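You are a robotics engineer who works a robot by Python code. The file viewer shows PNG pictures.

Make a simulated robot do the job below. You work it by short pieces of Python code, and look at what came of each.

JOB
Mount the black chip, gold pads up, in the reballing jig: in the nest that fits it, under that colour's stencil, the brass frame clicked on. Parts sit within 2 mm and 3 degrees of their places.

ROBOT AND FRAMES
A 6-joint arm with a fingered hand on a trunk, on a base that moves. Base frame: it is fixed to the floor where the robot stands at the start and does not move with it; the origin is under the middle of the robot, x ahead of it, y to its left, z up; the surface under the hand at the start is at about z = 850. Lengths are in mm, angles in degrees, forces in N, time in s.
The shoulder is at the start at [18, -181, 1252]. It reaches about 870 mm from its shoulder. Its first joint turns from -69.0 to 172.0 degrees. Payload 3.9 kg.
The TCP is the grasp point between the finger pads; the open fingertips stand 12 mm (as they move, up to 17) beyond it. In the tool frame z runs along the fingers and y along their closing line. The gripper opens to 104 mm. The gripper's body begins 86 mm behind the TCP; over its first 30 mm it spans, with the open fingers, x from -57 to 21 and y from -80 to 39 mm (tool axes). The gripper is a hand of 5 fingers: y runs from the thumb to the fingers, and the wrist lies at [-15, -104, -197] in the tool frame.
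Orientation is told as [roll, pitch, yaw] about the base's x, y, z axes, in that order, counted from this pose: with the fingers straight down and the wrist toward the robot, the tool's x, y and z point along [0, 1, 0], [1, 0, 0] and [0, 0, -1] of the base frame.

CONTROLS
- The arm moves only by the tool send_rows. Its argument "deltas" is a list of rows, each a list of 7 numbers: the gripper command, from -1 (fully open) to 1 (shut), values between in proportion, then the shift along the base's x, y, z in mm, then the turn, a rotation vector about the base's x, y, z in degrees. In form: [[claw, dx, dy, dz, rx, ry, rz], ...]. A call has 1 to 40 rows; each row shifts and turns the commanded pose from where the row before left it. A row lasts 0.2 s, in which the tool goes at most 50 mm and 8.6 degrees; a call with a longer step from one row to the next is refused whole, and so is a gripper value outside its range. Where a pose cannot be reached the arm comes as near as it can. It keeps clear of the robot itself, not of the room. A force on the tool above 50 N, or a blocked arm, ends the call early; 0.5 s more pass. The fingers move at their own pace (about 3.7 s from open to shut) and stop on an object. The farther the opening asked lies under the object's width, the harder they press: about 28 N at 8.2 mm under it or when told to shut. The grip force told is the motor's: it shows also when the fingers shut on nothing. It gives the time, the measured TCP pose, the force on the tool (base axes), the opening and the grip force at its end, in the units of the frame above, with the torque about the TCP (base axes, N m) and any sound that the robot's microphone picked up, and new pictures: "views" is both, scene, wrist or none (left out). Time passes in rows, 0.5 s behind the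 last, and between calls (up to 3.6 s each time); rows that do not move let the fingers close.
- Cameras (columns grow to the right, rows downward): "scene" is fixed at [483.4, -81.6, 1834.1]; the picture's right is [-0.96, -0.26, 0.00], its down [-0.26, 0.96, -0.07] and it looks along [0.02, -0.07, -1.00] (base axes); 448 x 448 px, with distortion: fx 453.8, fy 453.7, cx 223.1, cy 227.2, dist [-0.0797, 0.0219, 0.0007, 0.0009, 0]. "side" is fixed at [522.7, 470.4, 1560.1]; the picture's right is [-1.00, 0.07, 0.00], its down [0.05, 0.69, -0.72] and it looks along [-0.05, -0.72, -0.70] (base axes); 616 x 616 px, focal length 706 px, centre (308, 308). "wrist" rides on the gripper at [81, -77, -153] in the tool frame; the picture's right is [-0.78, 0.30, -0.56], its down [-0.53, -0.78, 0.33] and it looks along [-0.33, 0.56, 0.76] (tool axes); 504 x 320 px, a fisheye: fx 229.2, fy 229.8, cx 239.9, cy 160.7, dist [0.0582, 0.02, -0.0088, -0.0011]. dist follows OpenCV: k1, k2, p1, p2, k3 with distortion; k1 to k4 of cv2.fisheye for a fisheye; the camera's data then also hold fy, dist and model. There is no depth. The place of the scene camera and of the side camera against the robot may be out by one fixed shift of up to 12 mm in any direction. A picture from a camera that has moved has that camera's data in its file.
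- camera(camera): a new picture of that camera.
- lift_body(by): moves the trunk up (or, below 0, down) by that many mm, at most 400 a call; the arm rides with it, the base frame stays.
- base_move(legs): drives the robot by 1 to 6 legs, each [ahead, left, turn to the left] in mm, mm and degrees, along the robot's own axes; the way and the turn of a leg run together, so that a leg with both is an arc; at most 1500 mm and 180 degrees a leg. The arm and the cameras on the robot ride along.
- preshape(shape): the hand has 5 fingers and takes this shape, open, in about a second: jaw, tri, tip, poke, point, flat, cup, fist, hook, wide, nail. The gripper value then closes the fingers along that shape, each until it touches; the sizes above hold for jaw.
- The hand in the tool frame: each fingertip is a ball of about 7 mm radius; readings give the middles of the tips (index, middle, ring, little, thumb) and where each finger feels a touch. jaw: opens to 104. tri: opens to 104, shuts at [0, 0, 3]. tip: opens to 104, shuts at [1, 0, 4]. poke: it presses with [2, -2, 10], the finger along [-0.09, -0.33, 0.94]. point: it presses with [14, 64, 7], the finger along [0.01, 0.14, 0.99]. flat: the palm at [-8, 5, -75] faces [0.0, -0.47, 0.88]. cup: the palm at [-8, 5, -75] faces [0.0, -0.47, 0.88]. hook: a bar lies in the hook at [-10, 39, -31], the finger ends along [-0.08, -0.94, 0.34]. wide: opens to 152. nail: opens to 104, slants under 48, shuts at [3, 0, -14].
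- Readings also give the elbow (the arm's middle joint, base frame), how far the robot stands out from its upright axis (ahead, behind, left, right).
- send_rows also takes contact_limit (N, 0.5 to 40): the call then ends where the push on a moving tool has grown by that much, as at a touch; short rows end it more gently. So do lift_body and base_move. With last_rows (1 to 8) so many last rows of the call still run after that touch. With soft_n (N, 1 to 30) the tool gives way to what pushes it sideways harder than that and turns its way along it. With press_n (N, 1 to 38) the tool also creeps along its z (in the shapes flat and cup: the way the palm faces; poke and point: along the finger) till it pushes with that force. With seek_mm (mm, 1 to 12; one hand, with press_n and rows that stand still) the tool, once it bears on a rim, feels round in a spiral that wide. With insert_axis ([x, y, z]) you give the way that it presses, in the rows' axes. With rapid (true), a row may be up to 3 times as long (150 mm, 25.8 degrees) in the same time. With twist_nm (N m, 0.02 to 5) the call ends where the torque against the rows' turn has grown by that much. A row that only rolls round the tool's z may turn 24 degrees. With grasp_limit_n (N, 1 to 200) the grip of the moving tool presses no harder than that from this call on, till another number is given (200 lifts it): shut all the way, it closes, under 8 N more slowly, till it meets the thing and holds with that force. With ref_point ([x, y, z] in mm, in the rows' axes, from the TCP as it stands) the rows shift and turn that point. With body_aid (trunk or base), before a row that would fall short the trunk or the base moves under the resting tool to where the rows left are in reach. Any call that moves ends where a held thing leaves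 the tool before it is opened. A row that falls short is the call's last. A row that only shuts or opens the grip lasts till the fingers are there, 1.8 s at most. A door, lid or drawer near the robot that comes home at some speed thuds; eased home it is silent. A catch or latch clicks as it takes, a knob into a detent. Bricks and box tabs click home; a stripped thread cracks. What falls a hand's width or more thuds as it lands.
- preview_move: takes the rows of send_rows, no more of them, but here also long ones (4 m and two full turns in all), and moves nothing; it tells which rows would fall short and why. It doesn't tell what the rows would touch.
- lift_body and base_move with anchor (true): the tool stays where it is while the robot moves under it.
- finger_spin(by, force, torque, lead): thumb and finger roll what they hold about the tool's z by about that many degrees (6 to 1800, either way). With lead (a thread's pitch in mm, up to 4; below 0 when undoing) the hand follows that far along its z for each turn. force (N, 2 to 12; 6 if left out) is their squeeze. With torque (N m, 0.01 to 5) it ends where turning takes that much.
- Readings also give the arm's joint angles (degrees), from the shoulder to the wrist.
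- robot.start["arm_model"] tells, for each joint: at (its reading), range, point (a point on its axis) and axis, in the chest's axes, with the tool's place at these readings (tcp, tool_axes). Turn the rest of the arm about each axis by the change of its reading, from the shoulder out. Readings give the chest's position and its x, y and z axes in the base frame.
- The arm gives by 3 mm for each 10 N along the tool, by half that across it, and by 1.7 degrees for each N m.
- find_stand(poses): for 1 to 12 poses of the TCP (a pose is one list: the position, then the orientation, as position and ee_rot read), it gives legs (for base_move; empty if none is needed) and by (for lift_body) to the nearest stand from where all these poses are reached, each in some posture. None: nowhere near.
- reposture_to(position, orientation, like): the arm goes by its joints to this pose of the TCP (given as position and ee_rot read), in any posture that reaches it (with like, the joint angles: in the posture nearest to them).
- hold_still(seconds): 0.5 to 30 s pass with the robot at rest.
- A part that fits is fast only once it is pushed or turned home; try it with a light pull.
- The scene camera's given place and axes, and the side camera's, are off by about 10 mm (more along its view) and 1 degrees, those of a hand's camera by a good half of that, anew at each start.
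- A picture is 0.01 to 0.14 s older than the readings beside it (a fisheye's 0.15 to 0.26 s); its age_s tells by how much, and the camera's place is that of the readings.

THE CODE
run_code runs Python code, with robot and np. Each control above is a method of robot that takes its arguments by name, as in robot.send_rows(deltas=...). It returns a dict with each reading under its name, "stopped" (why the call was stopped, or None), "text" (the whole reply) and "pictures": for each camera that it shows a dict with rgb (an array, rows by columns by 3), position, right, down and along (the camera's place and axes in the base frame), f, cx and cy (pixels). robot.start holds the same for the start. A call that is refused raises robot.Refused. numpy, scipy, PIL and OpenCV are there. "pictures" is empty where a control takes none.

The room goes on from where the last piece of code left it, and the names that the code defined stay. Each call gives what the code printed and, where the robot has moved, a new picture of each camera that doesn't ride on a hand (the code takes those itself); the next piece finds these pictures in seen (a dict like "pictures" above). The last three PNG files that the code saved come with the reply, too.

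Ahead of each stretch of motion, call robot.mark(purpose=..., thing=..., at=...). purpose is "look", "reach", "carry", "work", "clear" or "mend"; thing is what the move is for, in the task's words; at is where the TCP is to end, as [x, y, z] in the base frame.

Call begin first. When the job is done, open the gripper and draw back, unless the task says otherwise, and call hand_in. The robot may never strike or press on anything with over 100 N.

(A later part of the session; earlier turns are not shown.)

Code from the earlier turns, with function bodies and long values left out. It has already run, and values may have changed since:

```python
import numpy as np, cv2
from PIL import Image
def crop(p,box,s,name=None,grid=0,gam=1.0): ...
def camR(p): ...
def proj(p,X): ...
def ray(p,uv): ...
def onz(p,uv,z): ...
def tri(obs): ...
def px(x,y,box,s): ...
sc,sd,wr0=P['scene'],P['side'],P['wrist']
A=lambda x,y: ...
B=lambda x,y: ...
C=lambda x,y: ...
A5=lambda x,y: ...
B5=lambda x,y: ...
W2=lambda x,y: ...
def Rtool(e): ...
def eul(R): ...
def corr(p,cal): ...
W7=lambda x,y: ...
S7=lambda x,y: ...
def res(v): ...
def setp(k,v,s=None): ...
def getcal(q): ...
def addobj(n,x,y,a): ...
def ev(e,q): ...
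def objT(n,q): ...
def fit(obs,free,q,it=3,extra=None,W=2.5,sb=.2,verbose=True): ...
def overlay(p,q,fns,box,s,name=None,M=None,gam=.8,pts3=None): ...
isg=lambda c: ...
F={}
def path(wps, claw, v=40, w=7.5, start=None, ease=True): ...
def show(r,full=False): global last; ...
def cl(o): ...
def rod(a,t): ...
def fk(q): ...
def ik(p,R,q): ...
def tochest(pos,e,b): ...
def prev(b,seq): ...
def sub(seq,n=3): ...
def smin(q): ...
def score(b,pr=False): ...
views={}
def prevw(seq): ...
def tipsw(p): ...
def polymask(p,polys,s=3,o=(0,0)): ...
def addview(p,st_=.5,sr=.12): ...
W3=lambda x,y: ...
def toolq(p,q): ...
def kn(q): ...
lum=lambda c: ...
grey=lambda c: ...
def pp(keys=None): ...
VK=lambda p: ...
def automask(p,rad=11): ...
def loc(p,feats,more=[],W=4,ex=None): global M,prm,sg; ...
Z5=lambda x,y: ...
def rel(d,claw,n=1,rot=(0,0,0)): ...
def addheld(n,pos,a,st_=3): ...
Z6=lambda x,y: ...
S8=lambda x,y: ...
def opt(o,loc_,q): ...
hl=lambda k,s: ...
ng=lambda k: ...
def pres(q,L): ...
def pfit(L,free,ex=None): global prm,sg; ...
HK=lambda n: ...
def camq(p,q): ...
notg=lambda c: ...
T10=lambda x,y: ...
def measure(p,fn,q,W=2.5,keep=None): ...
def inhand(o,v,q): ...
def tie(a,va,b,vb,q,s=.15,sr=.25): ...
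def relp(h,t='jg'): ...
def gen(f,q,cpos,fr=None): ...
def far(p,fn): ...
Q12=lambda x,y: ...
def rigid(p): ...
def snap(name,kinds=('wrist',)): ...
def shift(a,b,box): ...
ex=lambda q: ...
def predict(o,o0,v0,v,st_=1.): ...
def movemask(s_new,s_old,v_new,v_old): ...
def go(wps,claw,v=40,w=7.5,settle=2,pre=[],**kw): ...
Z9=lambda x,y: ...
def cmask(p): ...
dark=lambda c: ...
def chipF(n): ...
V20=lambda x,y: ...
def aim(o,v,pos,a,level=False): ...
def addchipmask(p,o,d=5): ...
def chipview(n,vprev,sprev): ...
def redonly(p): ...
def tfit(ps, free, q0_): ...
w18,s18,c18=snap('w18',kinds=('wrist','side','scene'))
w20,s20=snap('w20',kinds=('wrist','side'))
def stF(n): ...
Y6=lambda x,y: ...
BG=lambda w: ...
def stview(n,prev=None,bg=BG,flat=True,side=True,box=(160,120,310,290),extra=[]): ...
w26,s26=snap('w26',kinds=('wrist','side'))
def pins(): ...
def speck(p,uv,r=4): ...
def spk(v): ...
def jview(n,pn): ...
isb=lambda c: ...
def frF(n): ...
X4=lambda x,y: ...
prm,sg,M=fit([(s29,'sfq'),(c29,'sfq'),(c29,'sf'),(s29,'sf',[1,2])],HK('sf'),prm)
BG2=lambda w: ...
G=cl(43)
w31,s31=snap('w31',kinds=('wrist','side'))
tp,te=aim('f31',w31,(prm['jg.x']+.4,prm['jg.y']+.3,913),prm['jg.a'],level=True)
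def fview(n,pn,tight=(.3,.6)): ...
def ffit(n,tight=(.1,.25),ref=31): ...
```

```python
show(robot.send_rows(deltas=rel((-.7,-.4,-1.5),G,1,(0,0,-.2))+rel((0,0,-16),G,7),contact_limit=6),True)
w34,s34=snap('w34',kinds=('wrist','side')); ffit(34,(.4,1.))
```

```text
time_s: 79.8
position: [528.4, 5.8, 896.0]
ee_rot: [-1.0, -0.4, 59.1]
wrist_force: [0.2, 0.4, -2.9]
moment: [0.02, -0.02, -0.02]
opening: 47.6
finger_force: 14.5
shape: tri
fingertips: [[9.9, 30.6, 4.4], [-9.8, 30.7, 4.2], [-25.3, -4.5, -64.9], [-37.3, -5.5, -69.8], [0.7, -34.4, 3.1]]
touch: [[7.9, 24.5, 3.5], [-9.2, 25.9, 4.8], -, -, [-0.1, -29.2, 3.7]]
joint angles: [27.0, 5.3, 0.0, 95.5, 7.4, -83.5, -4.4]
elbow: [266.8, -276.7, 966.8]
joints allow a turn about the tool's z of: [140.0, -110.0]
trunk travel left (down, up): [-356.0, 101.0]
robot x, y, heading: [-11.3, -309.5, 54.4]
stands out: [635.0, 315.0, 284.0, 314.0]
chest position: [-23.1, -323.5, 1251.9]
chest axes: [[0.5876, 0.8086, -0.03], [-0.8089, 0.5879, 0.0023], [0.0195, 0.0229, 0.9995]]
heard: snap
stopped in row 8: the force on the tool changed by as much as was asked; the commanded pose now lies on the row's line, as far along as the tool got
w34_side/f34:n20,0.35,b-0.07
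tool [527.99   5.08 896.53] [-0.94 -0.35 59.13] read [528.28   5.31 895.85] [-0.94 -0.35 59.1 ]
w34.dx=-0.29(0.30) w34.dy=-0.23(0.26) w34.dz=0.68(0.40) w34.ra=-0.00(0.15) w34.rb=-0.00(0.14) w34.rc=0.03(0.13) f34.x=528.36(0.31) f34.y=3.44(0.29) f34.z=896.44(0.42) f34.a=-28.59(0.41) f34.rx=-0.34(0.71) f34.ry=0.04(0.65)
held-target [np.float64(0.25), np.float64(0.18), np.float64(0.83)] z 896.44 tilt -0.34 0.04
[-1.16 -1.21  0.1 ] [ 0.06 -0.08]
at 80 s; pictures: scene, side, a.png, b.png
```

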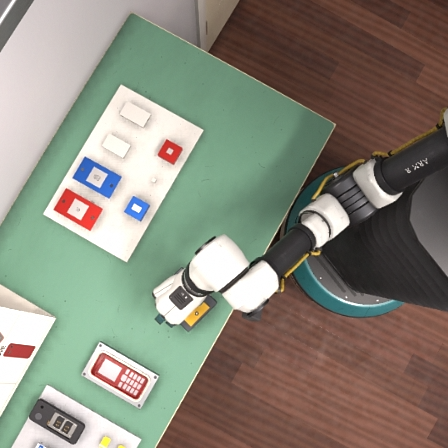

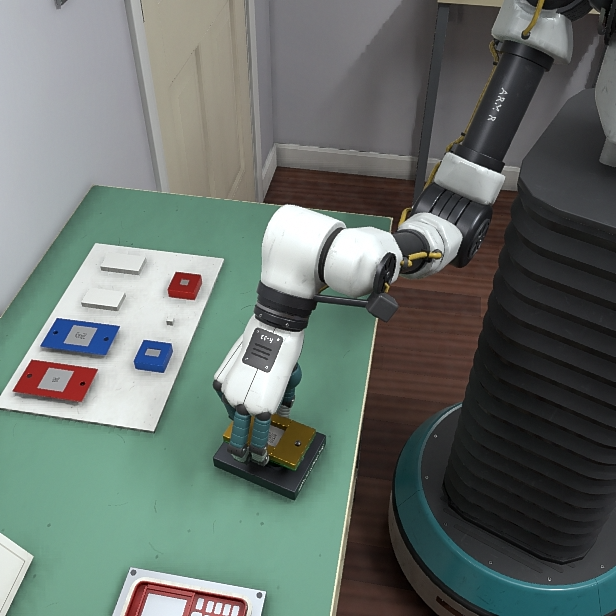

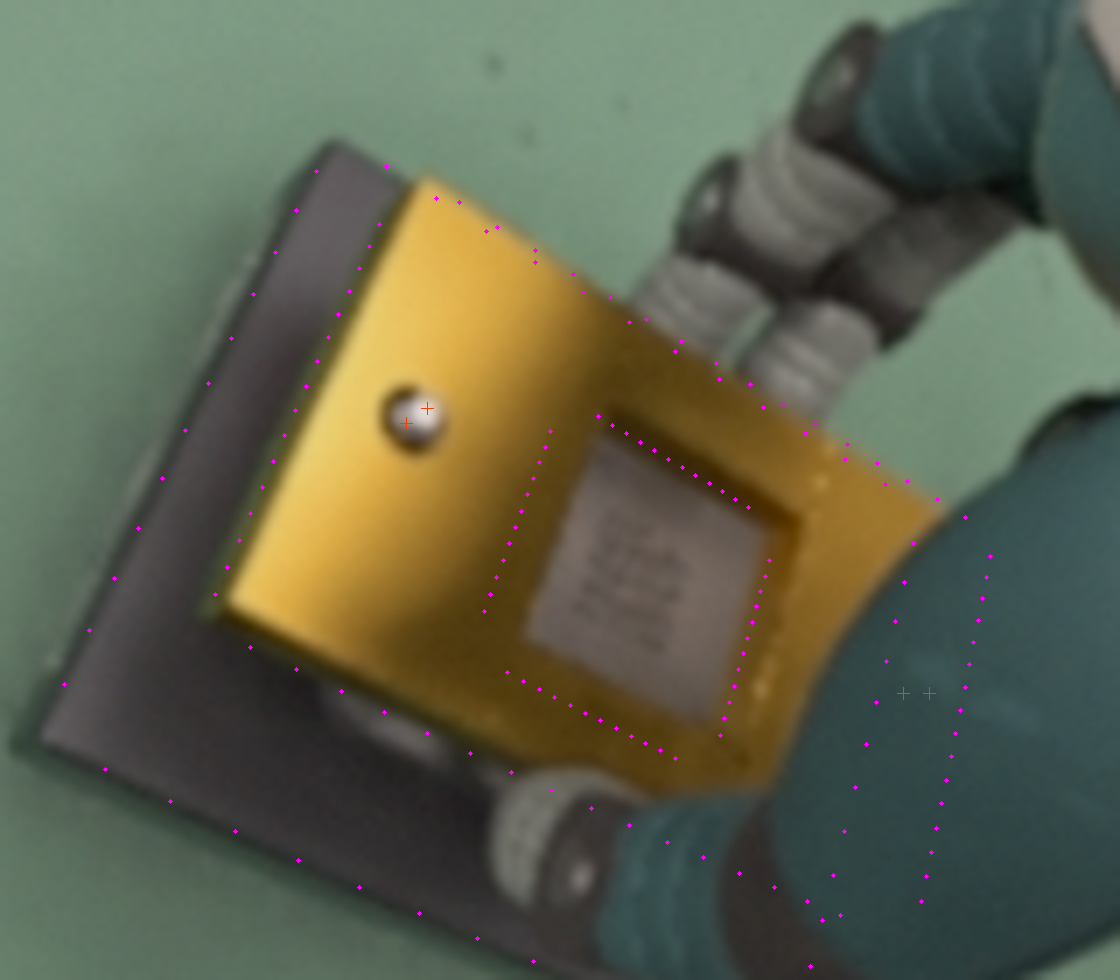

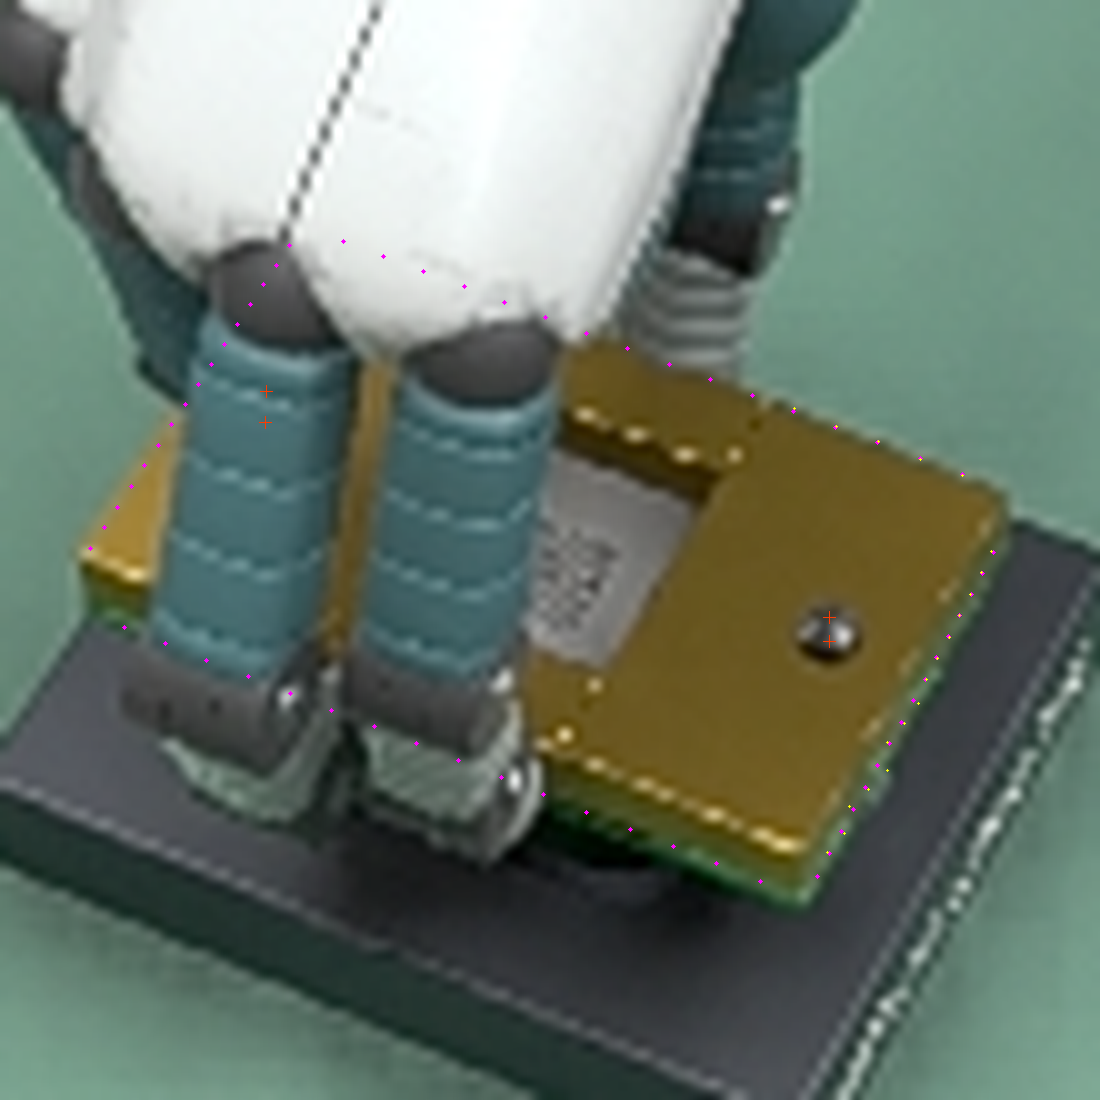

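```python
robot.mark(purpose='work',thing='brass frame',at=[528.4,5.6,895])
r=show(robot.send_rows(deltas=rel((0,0,0),G,5),press_n=8)); print([l for l in r['text'].split('\n') if 'heard' in l])
w35,s35=snap('w35',kinds=('wrist','side')); print('frame in side',shift(s34,s35,(274,425,316,468)),'frame in wrist',shift(w34,w35,(212,180,256,230)),'jig in wrist',shift(w34,w35,(140,130,195,180)))
Image.fromarray(np.hstack([crop(s34,(265,415,325,485),12),crop(s35,(265,415,325,485),12)])).save('a.png')
```

```text
{'stopped': None, 'time_s': 81.0, 'position': [528.3, 5.9, 895.4], 'ee_rot': [-1.1, -0.6, 59.0], 'wrist_force': [-0.1, 0.2, 4.6], 'mean force': [0.5, 0.37, 3.25], 'moment': [-0.02, 0.01, -0.01], 'opening': 47.2, 'finger_force': 14.4, 'shape': 'tri', 'fingertips': [[9.9, 30.6, 4.4], [-9.8, 30.7, 4.2], [-25.3, -4.5, -64.9], [-37.3, -5.5, -69.8], [0.7, -34.4, 3.1]], 'touch': [[7.8, 24.6, 4.2], [-9.1, 25.7, 4.2], None, None, [0.1, -29.3, 2.9]], 'joint angles': [26.8, 5.3, 0.0, 95.4, 7.3, -83.0, -4.4], "joints allow a turn about the tool's z of": [140.0, -100.0]}
[]
frame in side [-0.03 -0.01] frame in wrist [ 0.69 -0.25] jig in wrist [ 0.66 -0.2 ]
at 81 s; pictures: scene, side, a.png
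```

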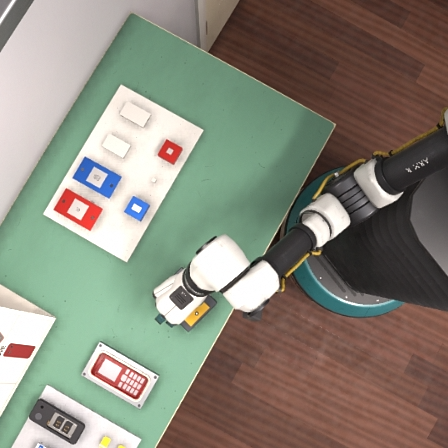

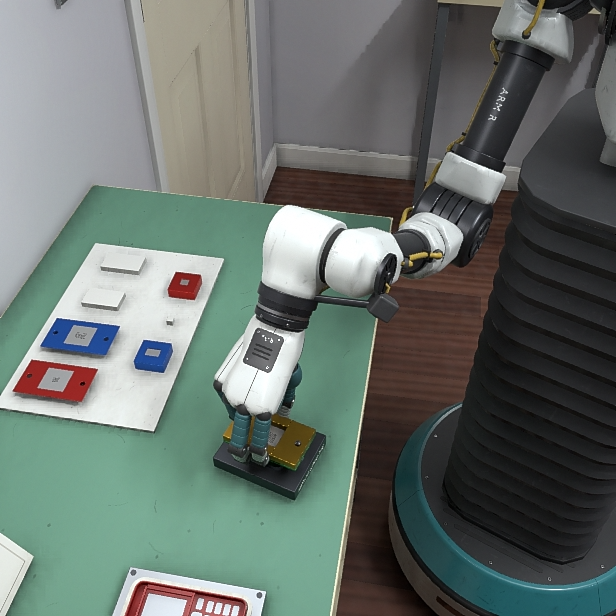

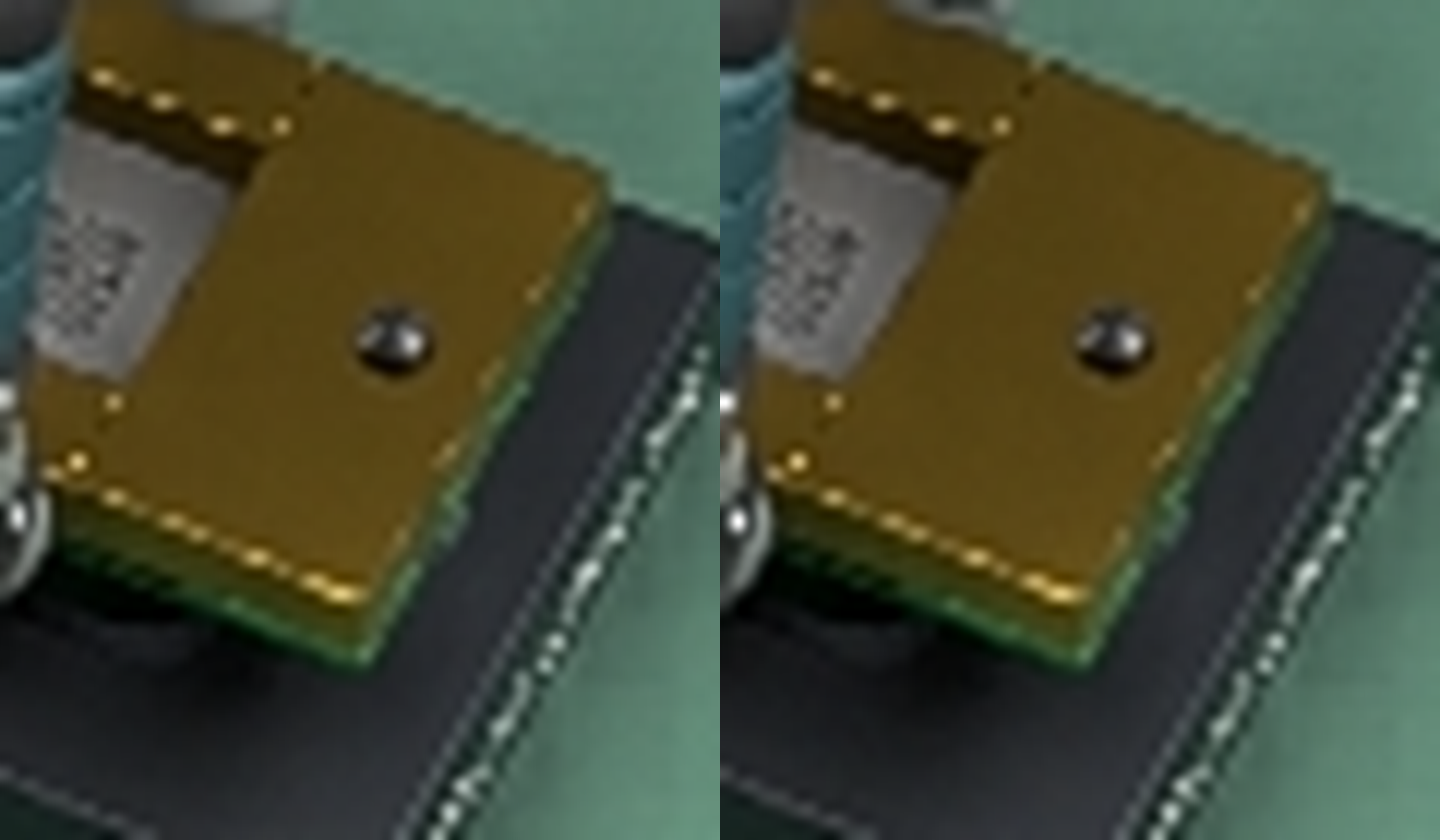

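```python
robot.mark(purpose='work',thing='brass frame',at=[528.4,5.6,897])
r=show(robot.send_rows(deltas=rel((0,0,3.4),G,3)+rel((0,0,0),G,3))); print([l for l in r['text'].split('\n') if 'heard' in l])
w36,s36=snap('w36',kinds=('wrist','side')); print('frame in side',shift(s34,s36,(274,425,316,468)),'frame in wrist',shift(w34,w36,(212,180,256,230)),'jig in wrist',shift(w34,w36,(140,130,195,180)))
```

```text
{'stopped': None, 'time_s': 82.2, 'position': [528.2, 6.2, 895.6], 'ee_rot': [-1.0, -0.3, 59.1], 'wrist_force': [1.4, 1.5, 2.6], 'mean force': [1.04, 1.56, 2.04], 'moment': [-0.03, 0.01, 0.01], 'opening': 47.5, 'finger_force': 14.2, 'shape': 'tri', 'fingertips': [[7.9, 29.8, 3.7], [-9.8, 30.7, 4.2], [-25.3, -4.5, -64.9], [-36.7, -4.6, -70.3], [0.7, -34.4, 3.1]], 'touch': [[8.0, 24.9, 3.6], [-9.2, 25.2, 4.0], None, None, [0.3, -28.9, 3.1]], 'joint angles': [27.0, 5.3, 0.0, 95.4, 7.3, -83.3, -4.5], "joints allow a turn about the tool's z of": [140.0, -110.0]}
[]
frame in side [-0.   -0.03] frame in wrist [ 0.68 -0.05] jig in wrist [0.73 0.01]
at 82 s; pictures: scene, side
```

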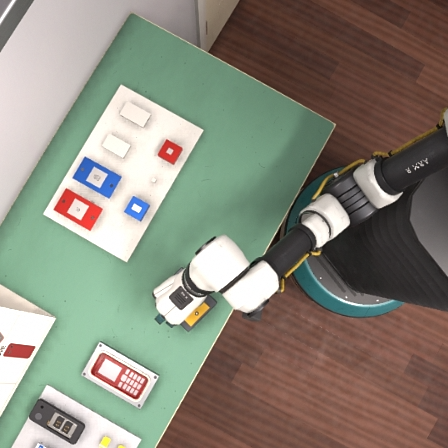

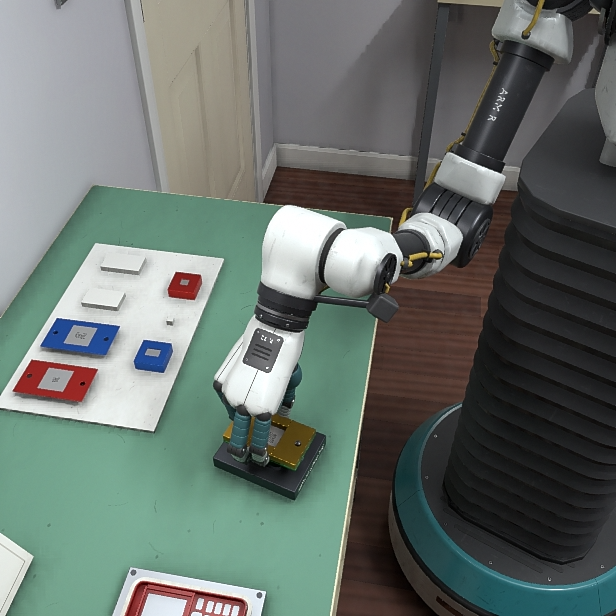

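```python
for i in range(3):
    r=robot.send_rows(deltas=rel((0,0,2.2 if i==0 else 1.2),G,2)+rel((0,0,0),G,2)); last=r
    print(r['position'],r['wrist_force'],r.get('mean force'),[l for l in r['text'].split('\n') if 'heard' in l])
    if r['mean force'][2]<-4.3 or 'heard' in r['text']: break
w37,s37=snap('w37',kinds=('wrist','side')); print('frame in side',shift(s34,s37,(274,425,316,468)),'frame in wrist',shift(w34,w37,(212,180,256,230)),'jig in wrist',shift(w34,w37,(140,130,195,180)))
```

```text
[528.6, 5.9, 896.6] [-1.1, 0.9, -2.2] [0.02, 0.74, -1.33] []
[528.6, 5.9, 897.0] [0.3, 1.7, -5.6] [-0.3, 1.35, -4.8] []
frame in side [ 0.02 -0.01] frame in wrist [-0.05  0.33] jig in wrist [0.01 0.5 ]
at 84 s; pictures: scene, side
```

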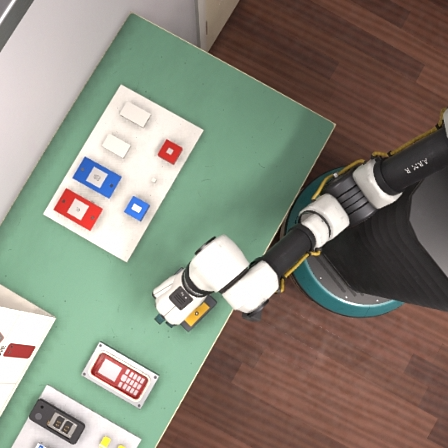

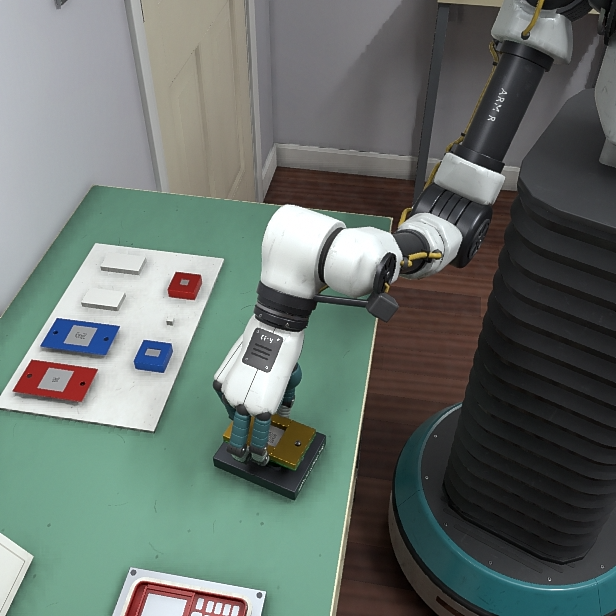

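```python
robot.mark(purpose='clear',thing='brass frame',at=[530,-110,1000])
r=go([((528.6,4,935),(0,0,59)),((530,-110,1000),(0,0,56))],-1,v=32,pre=rel((0,0,0),cl(68)));print([l for l in r['text'].split('\n') if 'heard' in l])
w38,s38,c38=snap('w38',kinds=('wrist','side','scene'))
addheld('ff',(528,3.3,896),-29.4,3); frF('ff')
prm,sg,M=fit([(c38,'ff'),(s38,'ff',[0,3])],HK('ff'),prm); relp('ff'); print('frame since snap',shift(s34,s38,(282,428,316,468)),'jig',shift(sd,s38,(250,474,320,502)))
for nm,b in dict(redn=(163,268,205,302),bluen=(140,345,177,376),blues=(38,315,123,358),reds=(10,357,100,406),cube=(166,315,178,329)).items(): print(nm,shift(s18,s38,b))
crop(s38,(205,390,335,505),8,'a.png',gam=.8);crop(c38,(35,75,225,345),4,'b.png');crop(w38,(90,60,250,220),6,'c.png',gam=.8);
```

```text
{'stopped': None, 'time_s': 87.1, 'position': [528.3, -109.8, 1001.4], 'ee_rot': [0.0, -0.4, 56.2], 'wrist_force': [0.7, 0.2, 0.3], 'mean force': [-0.02, -0.25, 0.04], 'moment': [0.02, 0.01, -0.01], 'opening': 103.5, 'finger_force': 0.0, 'shape': 'tri', 'fingertips': [[9.8, 58.1, 3.1], [-8.8, 59.5, 4.0], [-24.7, -6.9, -55.2], [-35.7, -8.1, -62.1], [0.2, -59.4, 2.1]], 'joint angles': [19.7, 31.3, 0.0, 123.0, 30.8, -99.0, 15.0], "joints allow a turn about the tool's z of": [70.0, -80.0]}
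[]
w38_scene/ff:n37,0.17,b0.07 w38_side/ff:n32,0.10,b-0.16
held-target [np.float64(-0.4), np.float64(0.23), np.float64(0.27)] z 897.75 tilt 1.88 -0.59
frame since snap [ 1.03 -1.04] jig [-0.04  0.01]
redn [0.12 0.03]
bluen [0.02 0.04]
blues [-0.05  0.44]
reds [ 0.09 -0.02]
cube [ 0.04 -0.03]
at 87 s; pictures: scene, side, a.png, b.png, c.png
```

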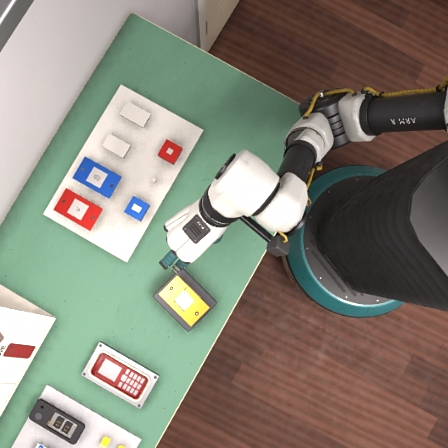

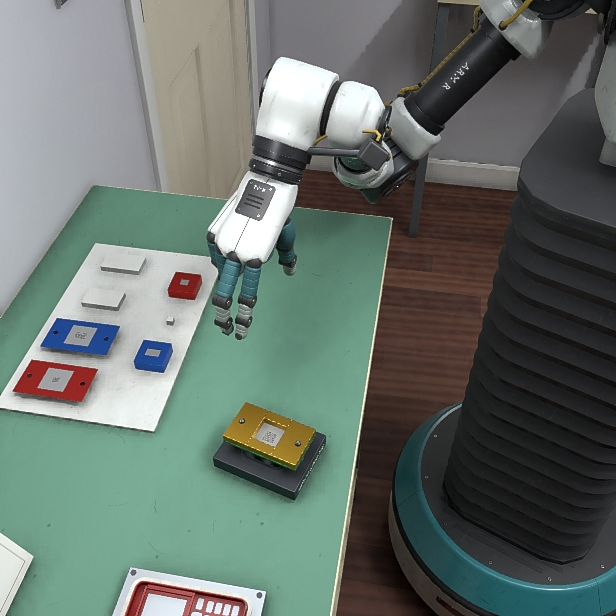

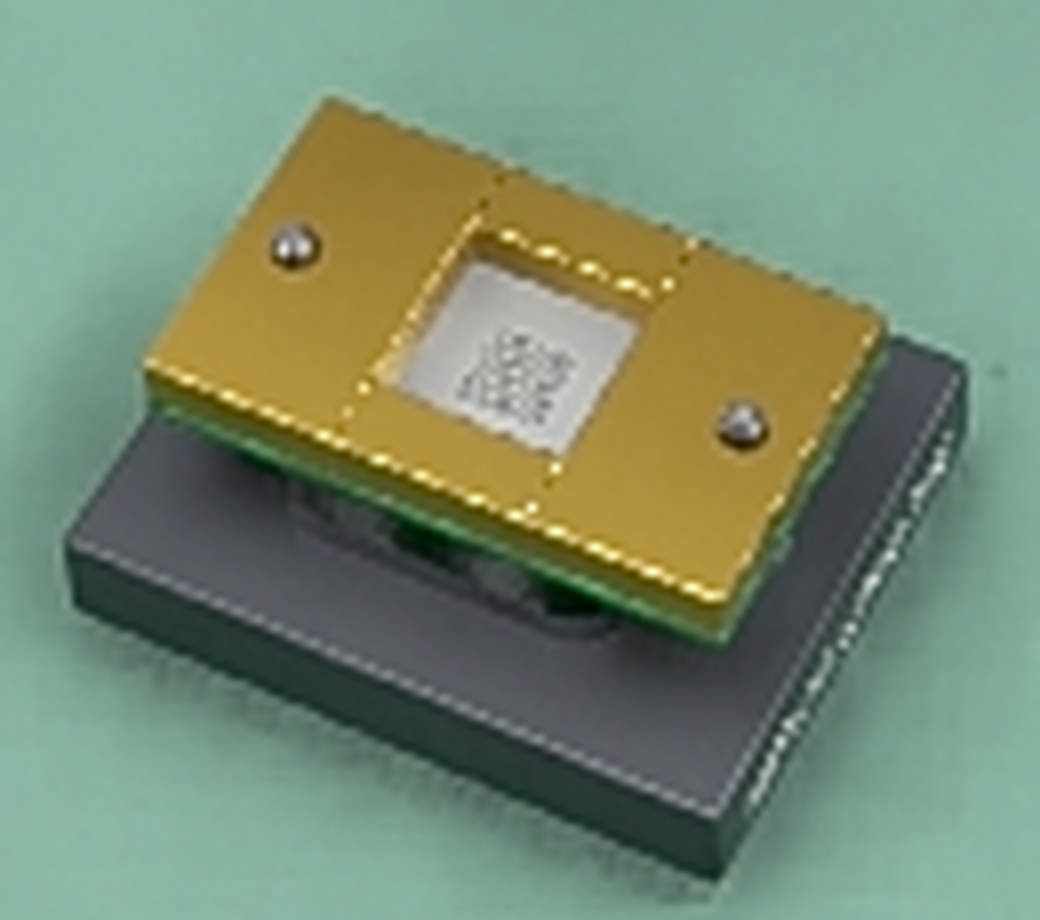

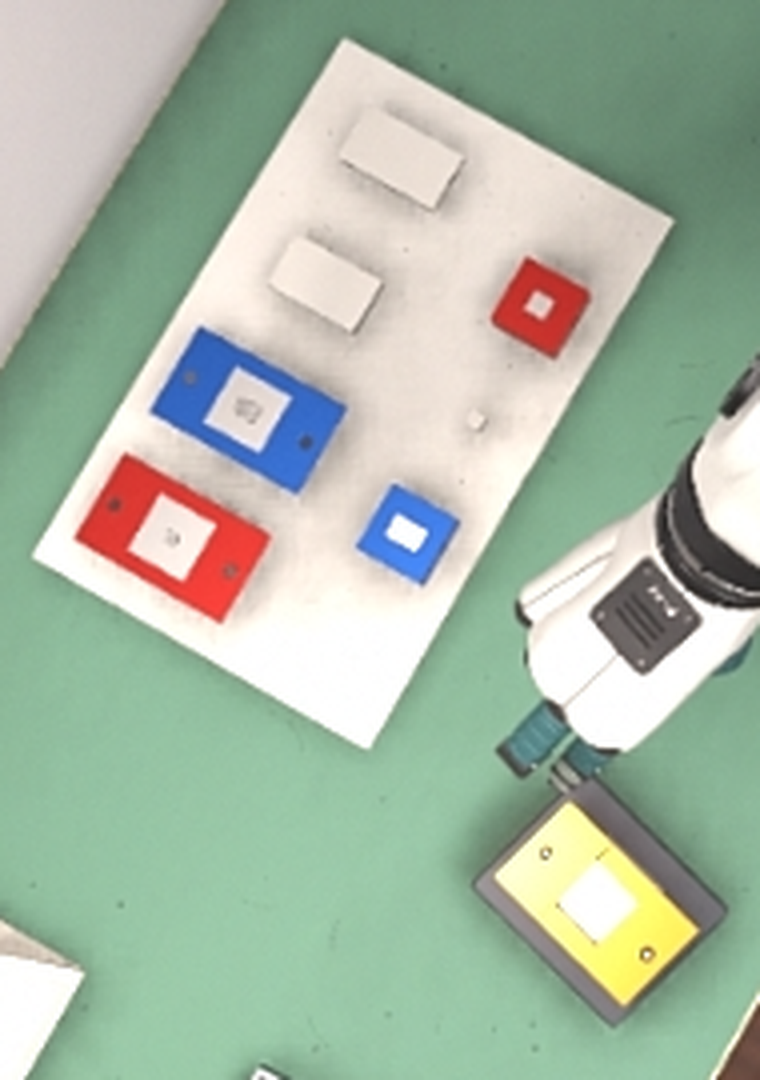

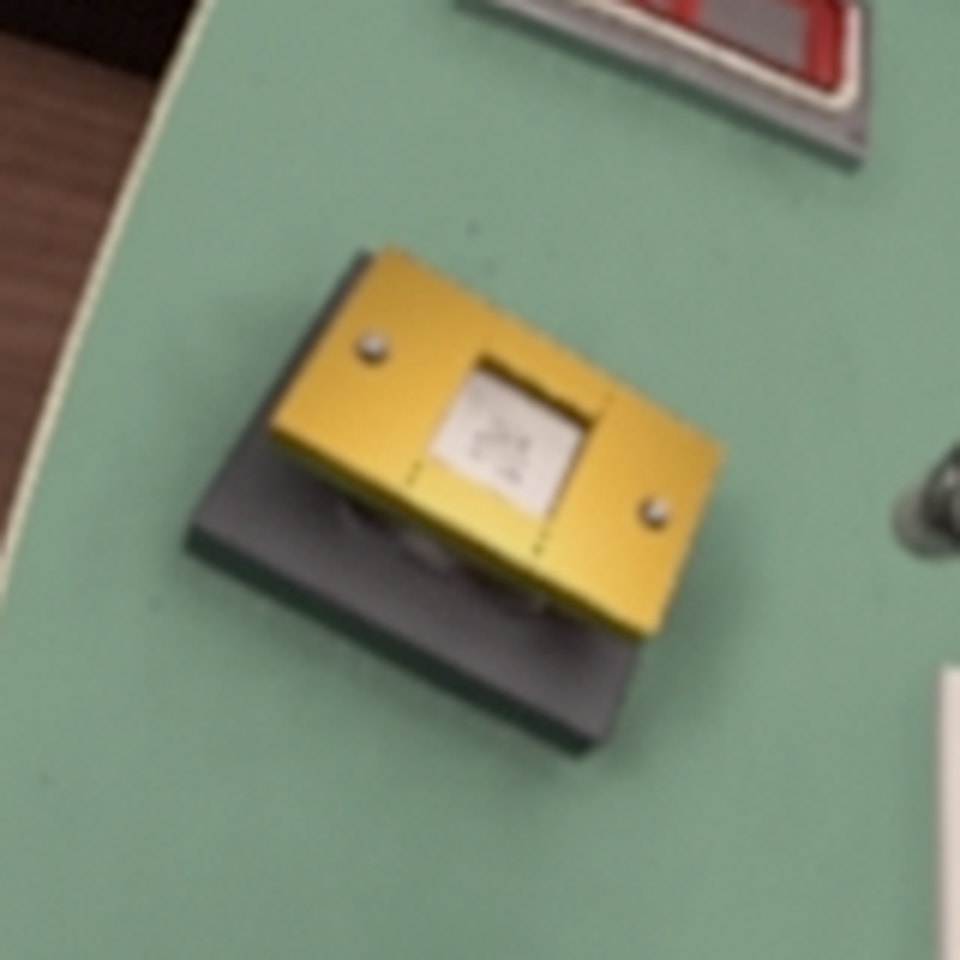

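```python
E8=lambda x,y:px(x,y,(205,390),8); E6=lambda x,y:px(x,y,(90,60),6)
addview(w38,.8,.15); addheld('ff',(528,3.3,896),-29.4,3)
L=[(s38,'ff',(hl('lf',a),hl('wf',b),0),E8(*u)) for a,b,u in[(1,-1,(328,92)),(-1,-1,(889,319)),(-1,1,(725,607)),(1,1,(140,364))]]+[(w38,'ff',(hl('lf',a),hl('wf',b),0),E6(*u)) for a,b,u in[(-1,1,(388,241)),(1,1,(724,445)),(1,-1,(650,636)),(-1,-1,(271,426))]]+[(w38,'jg',(hl('lj',-1),hl('wj',-1),0),E6(194,521)),(w38,'jg',(hl('lj',1),hl('wj',-1),0),E6(605,740))]
pfit(L,HK('ff')+VK(w38),spk(w38)); relp('ff'); print('stencil top',prm['sf.z'],'frame thickness',prm['tf'])
Image.fromarray(np.hstack([crop(s35,(265,415,325,485),12,gam=.7),crop(s38,(265,415,325,485),12)])).save('a.png')
```

```text
ff.x=527.78(0.17) ff.y=3.41(0.23) ff.z=897.21(0.33) ff.a=-29.33(0.19) ff.rx=0.91(0.55) ff.ry=-0.65(0.34) w38.dx=0.20(0.42) w38.dy=-0.15(0.43) w38.dz=0.73(0.60) w38.ra=-0.04(0.11) w38.rb=0.05(0.13) w38.rc=0.08(0.11)
[ 0.2  0.4  0.  -0.1 -0.2 -0.   0.5 -0.  -0.1  0.3  0.5  0.1  0.2 -0.1  0.1 -0.2 -0.2 -0.4  0.4  0.3]
held-target [np.float64(-0.33), np.float64(0.14), np.float64(0.08)] z 897.21 tilt 0.91 -0.65
stencil top 887.9842954062518 frame thickness 7.8215728090977095
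at 87 s; pictures: a.png
```

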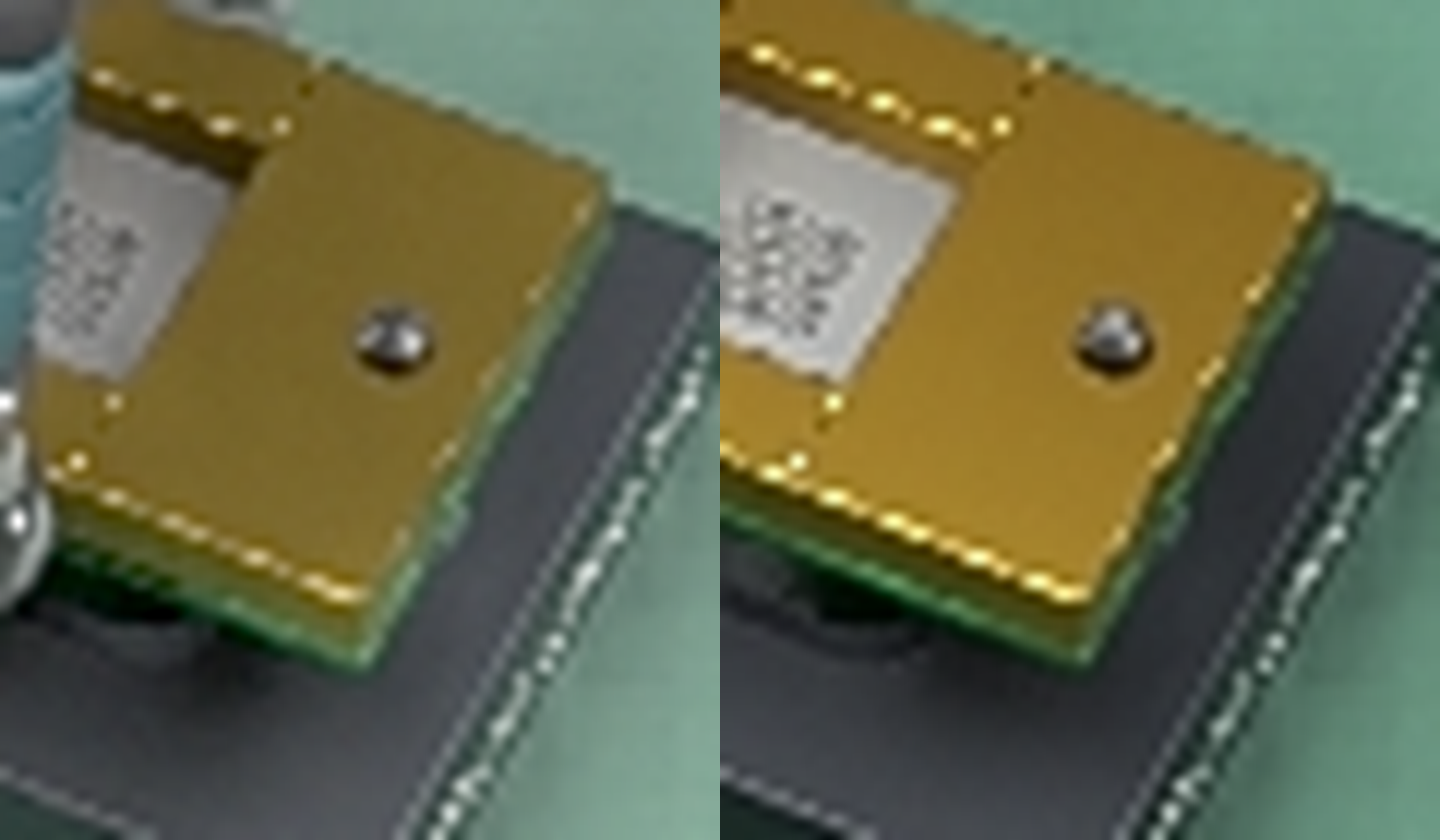

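Request:
hand_in()

```text
Handed in.
```

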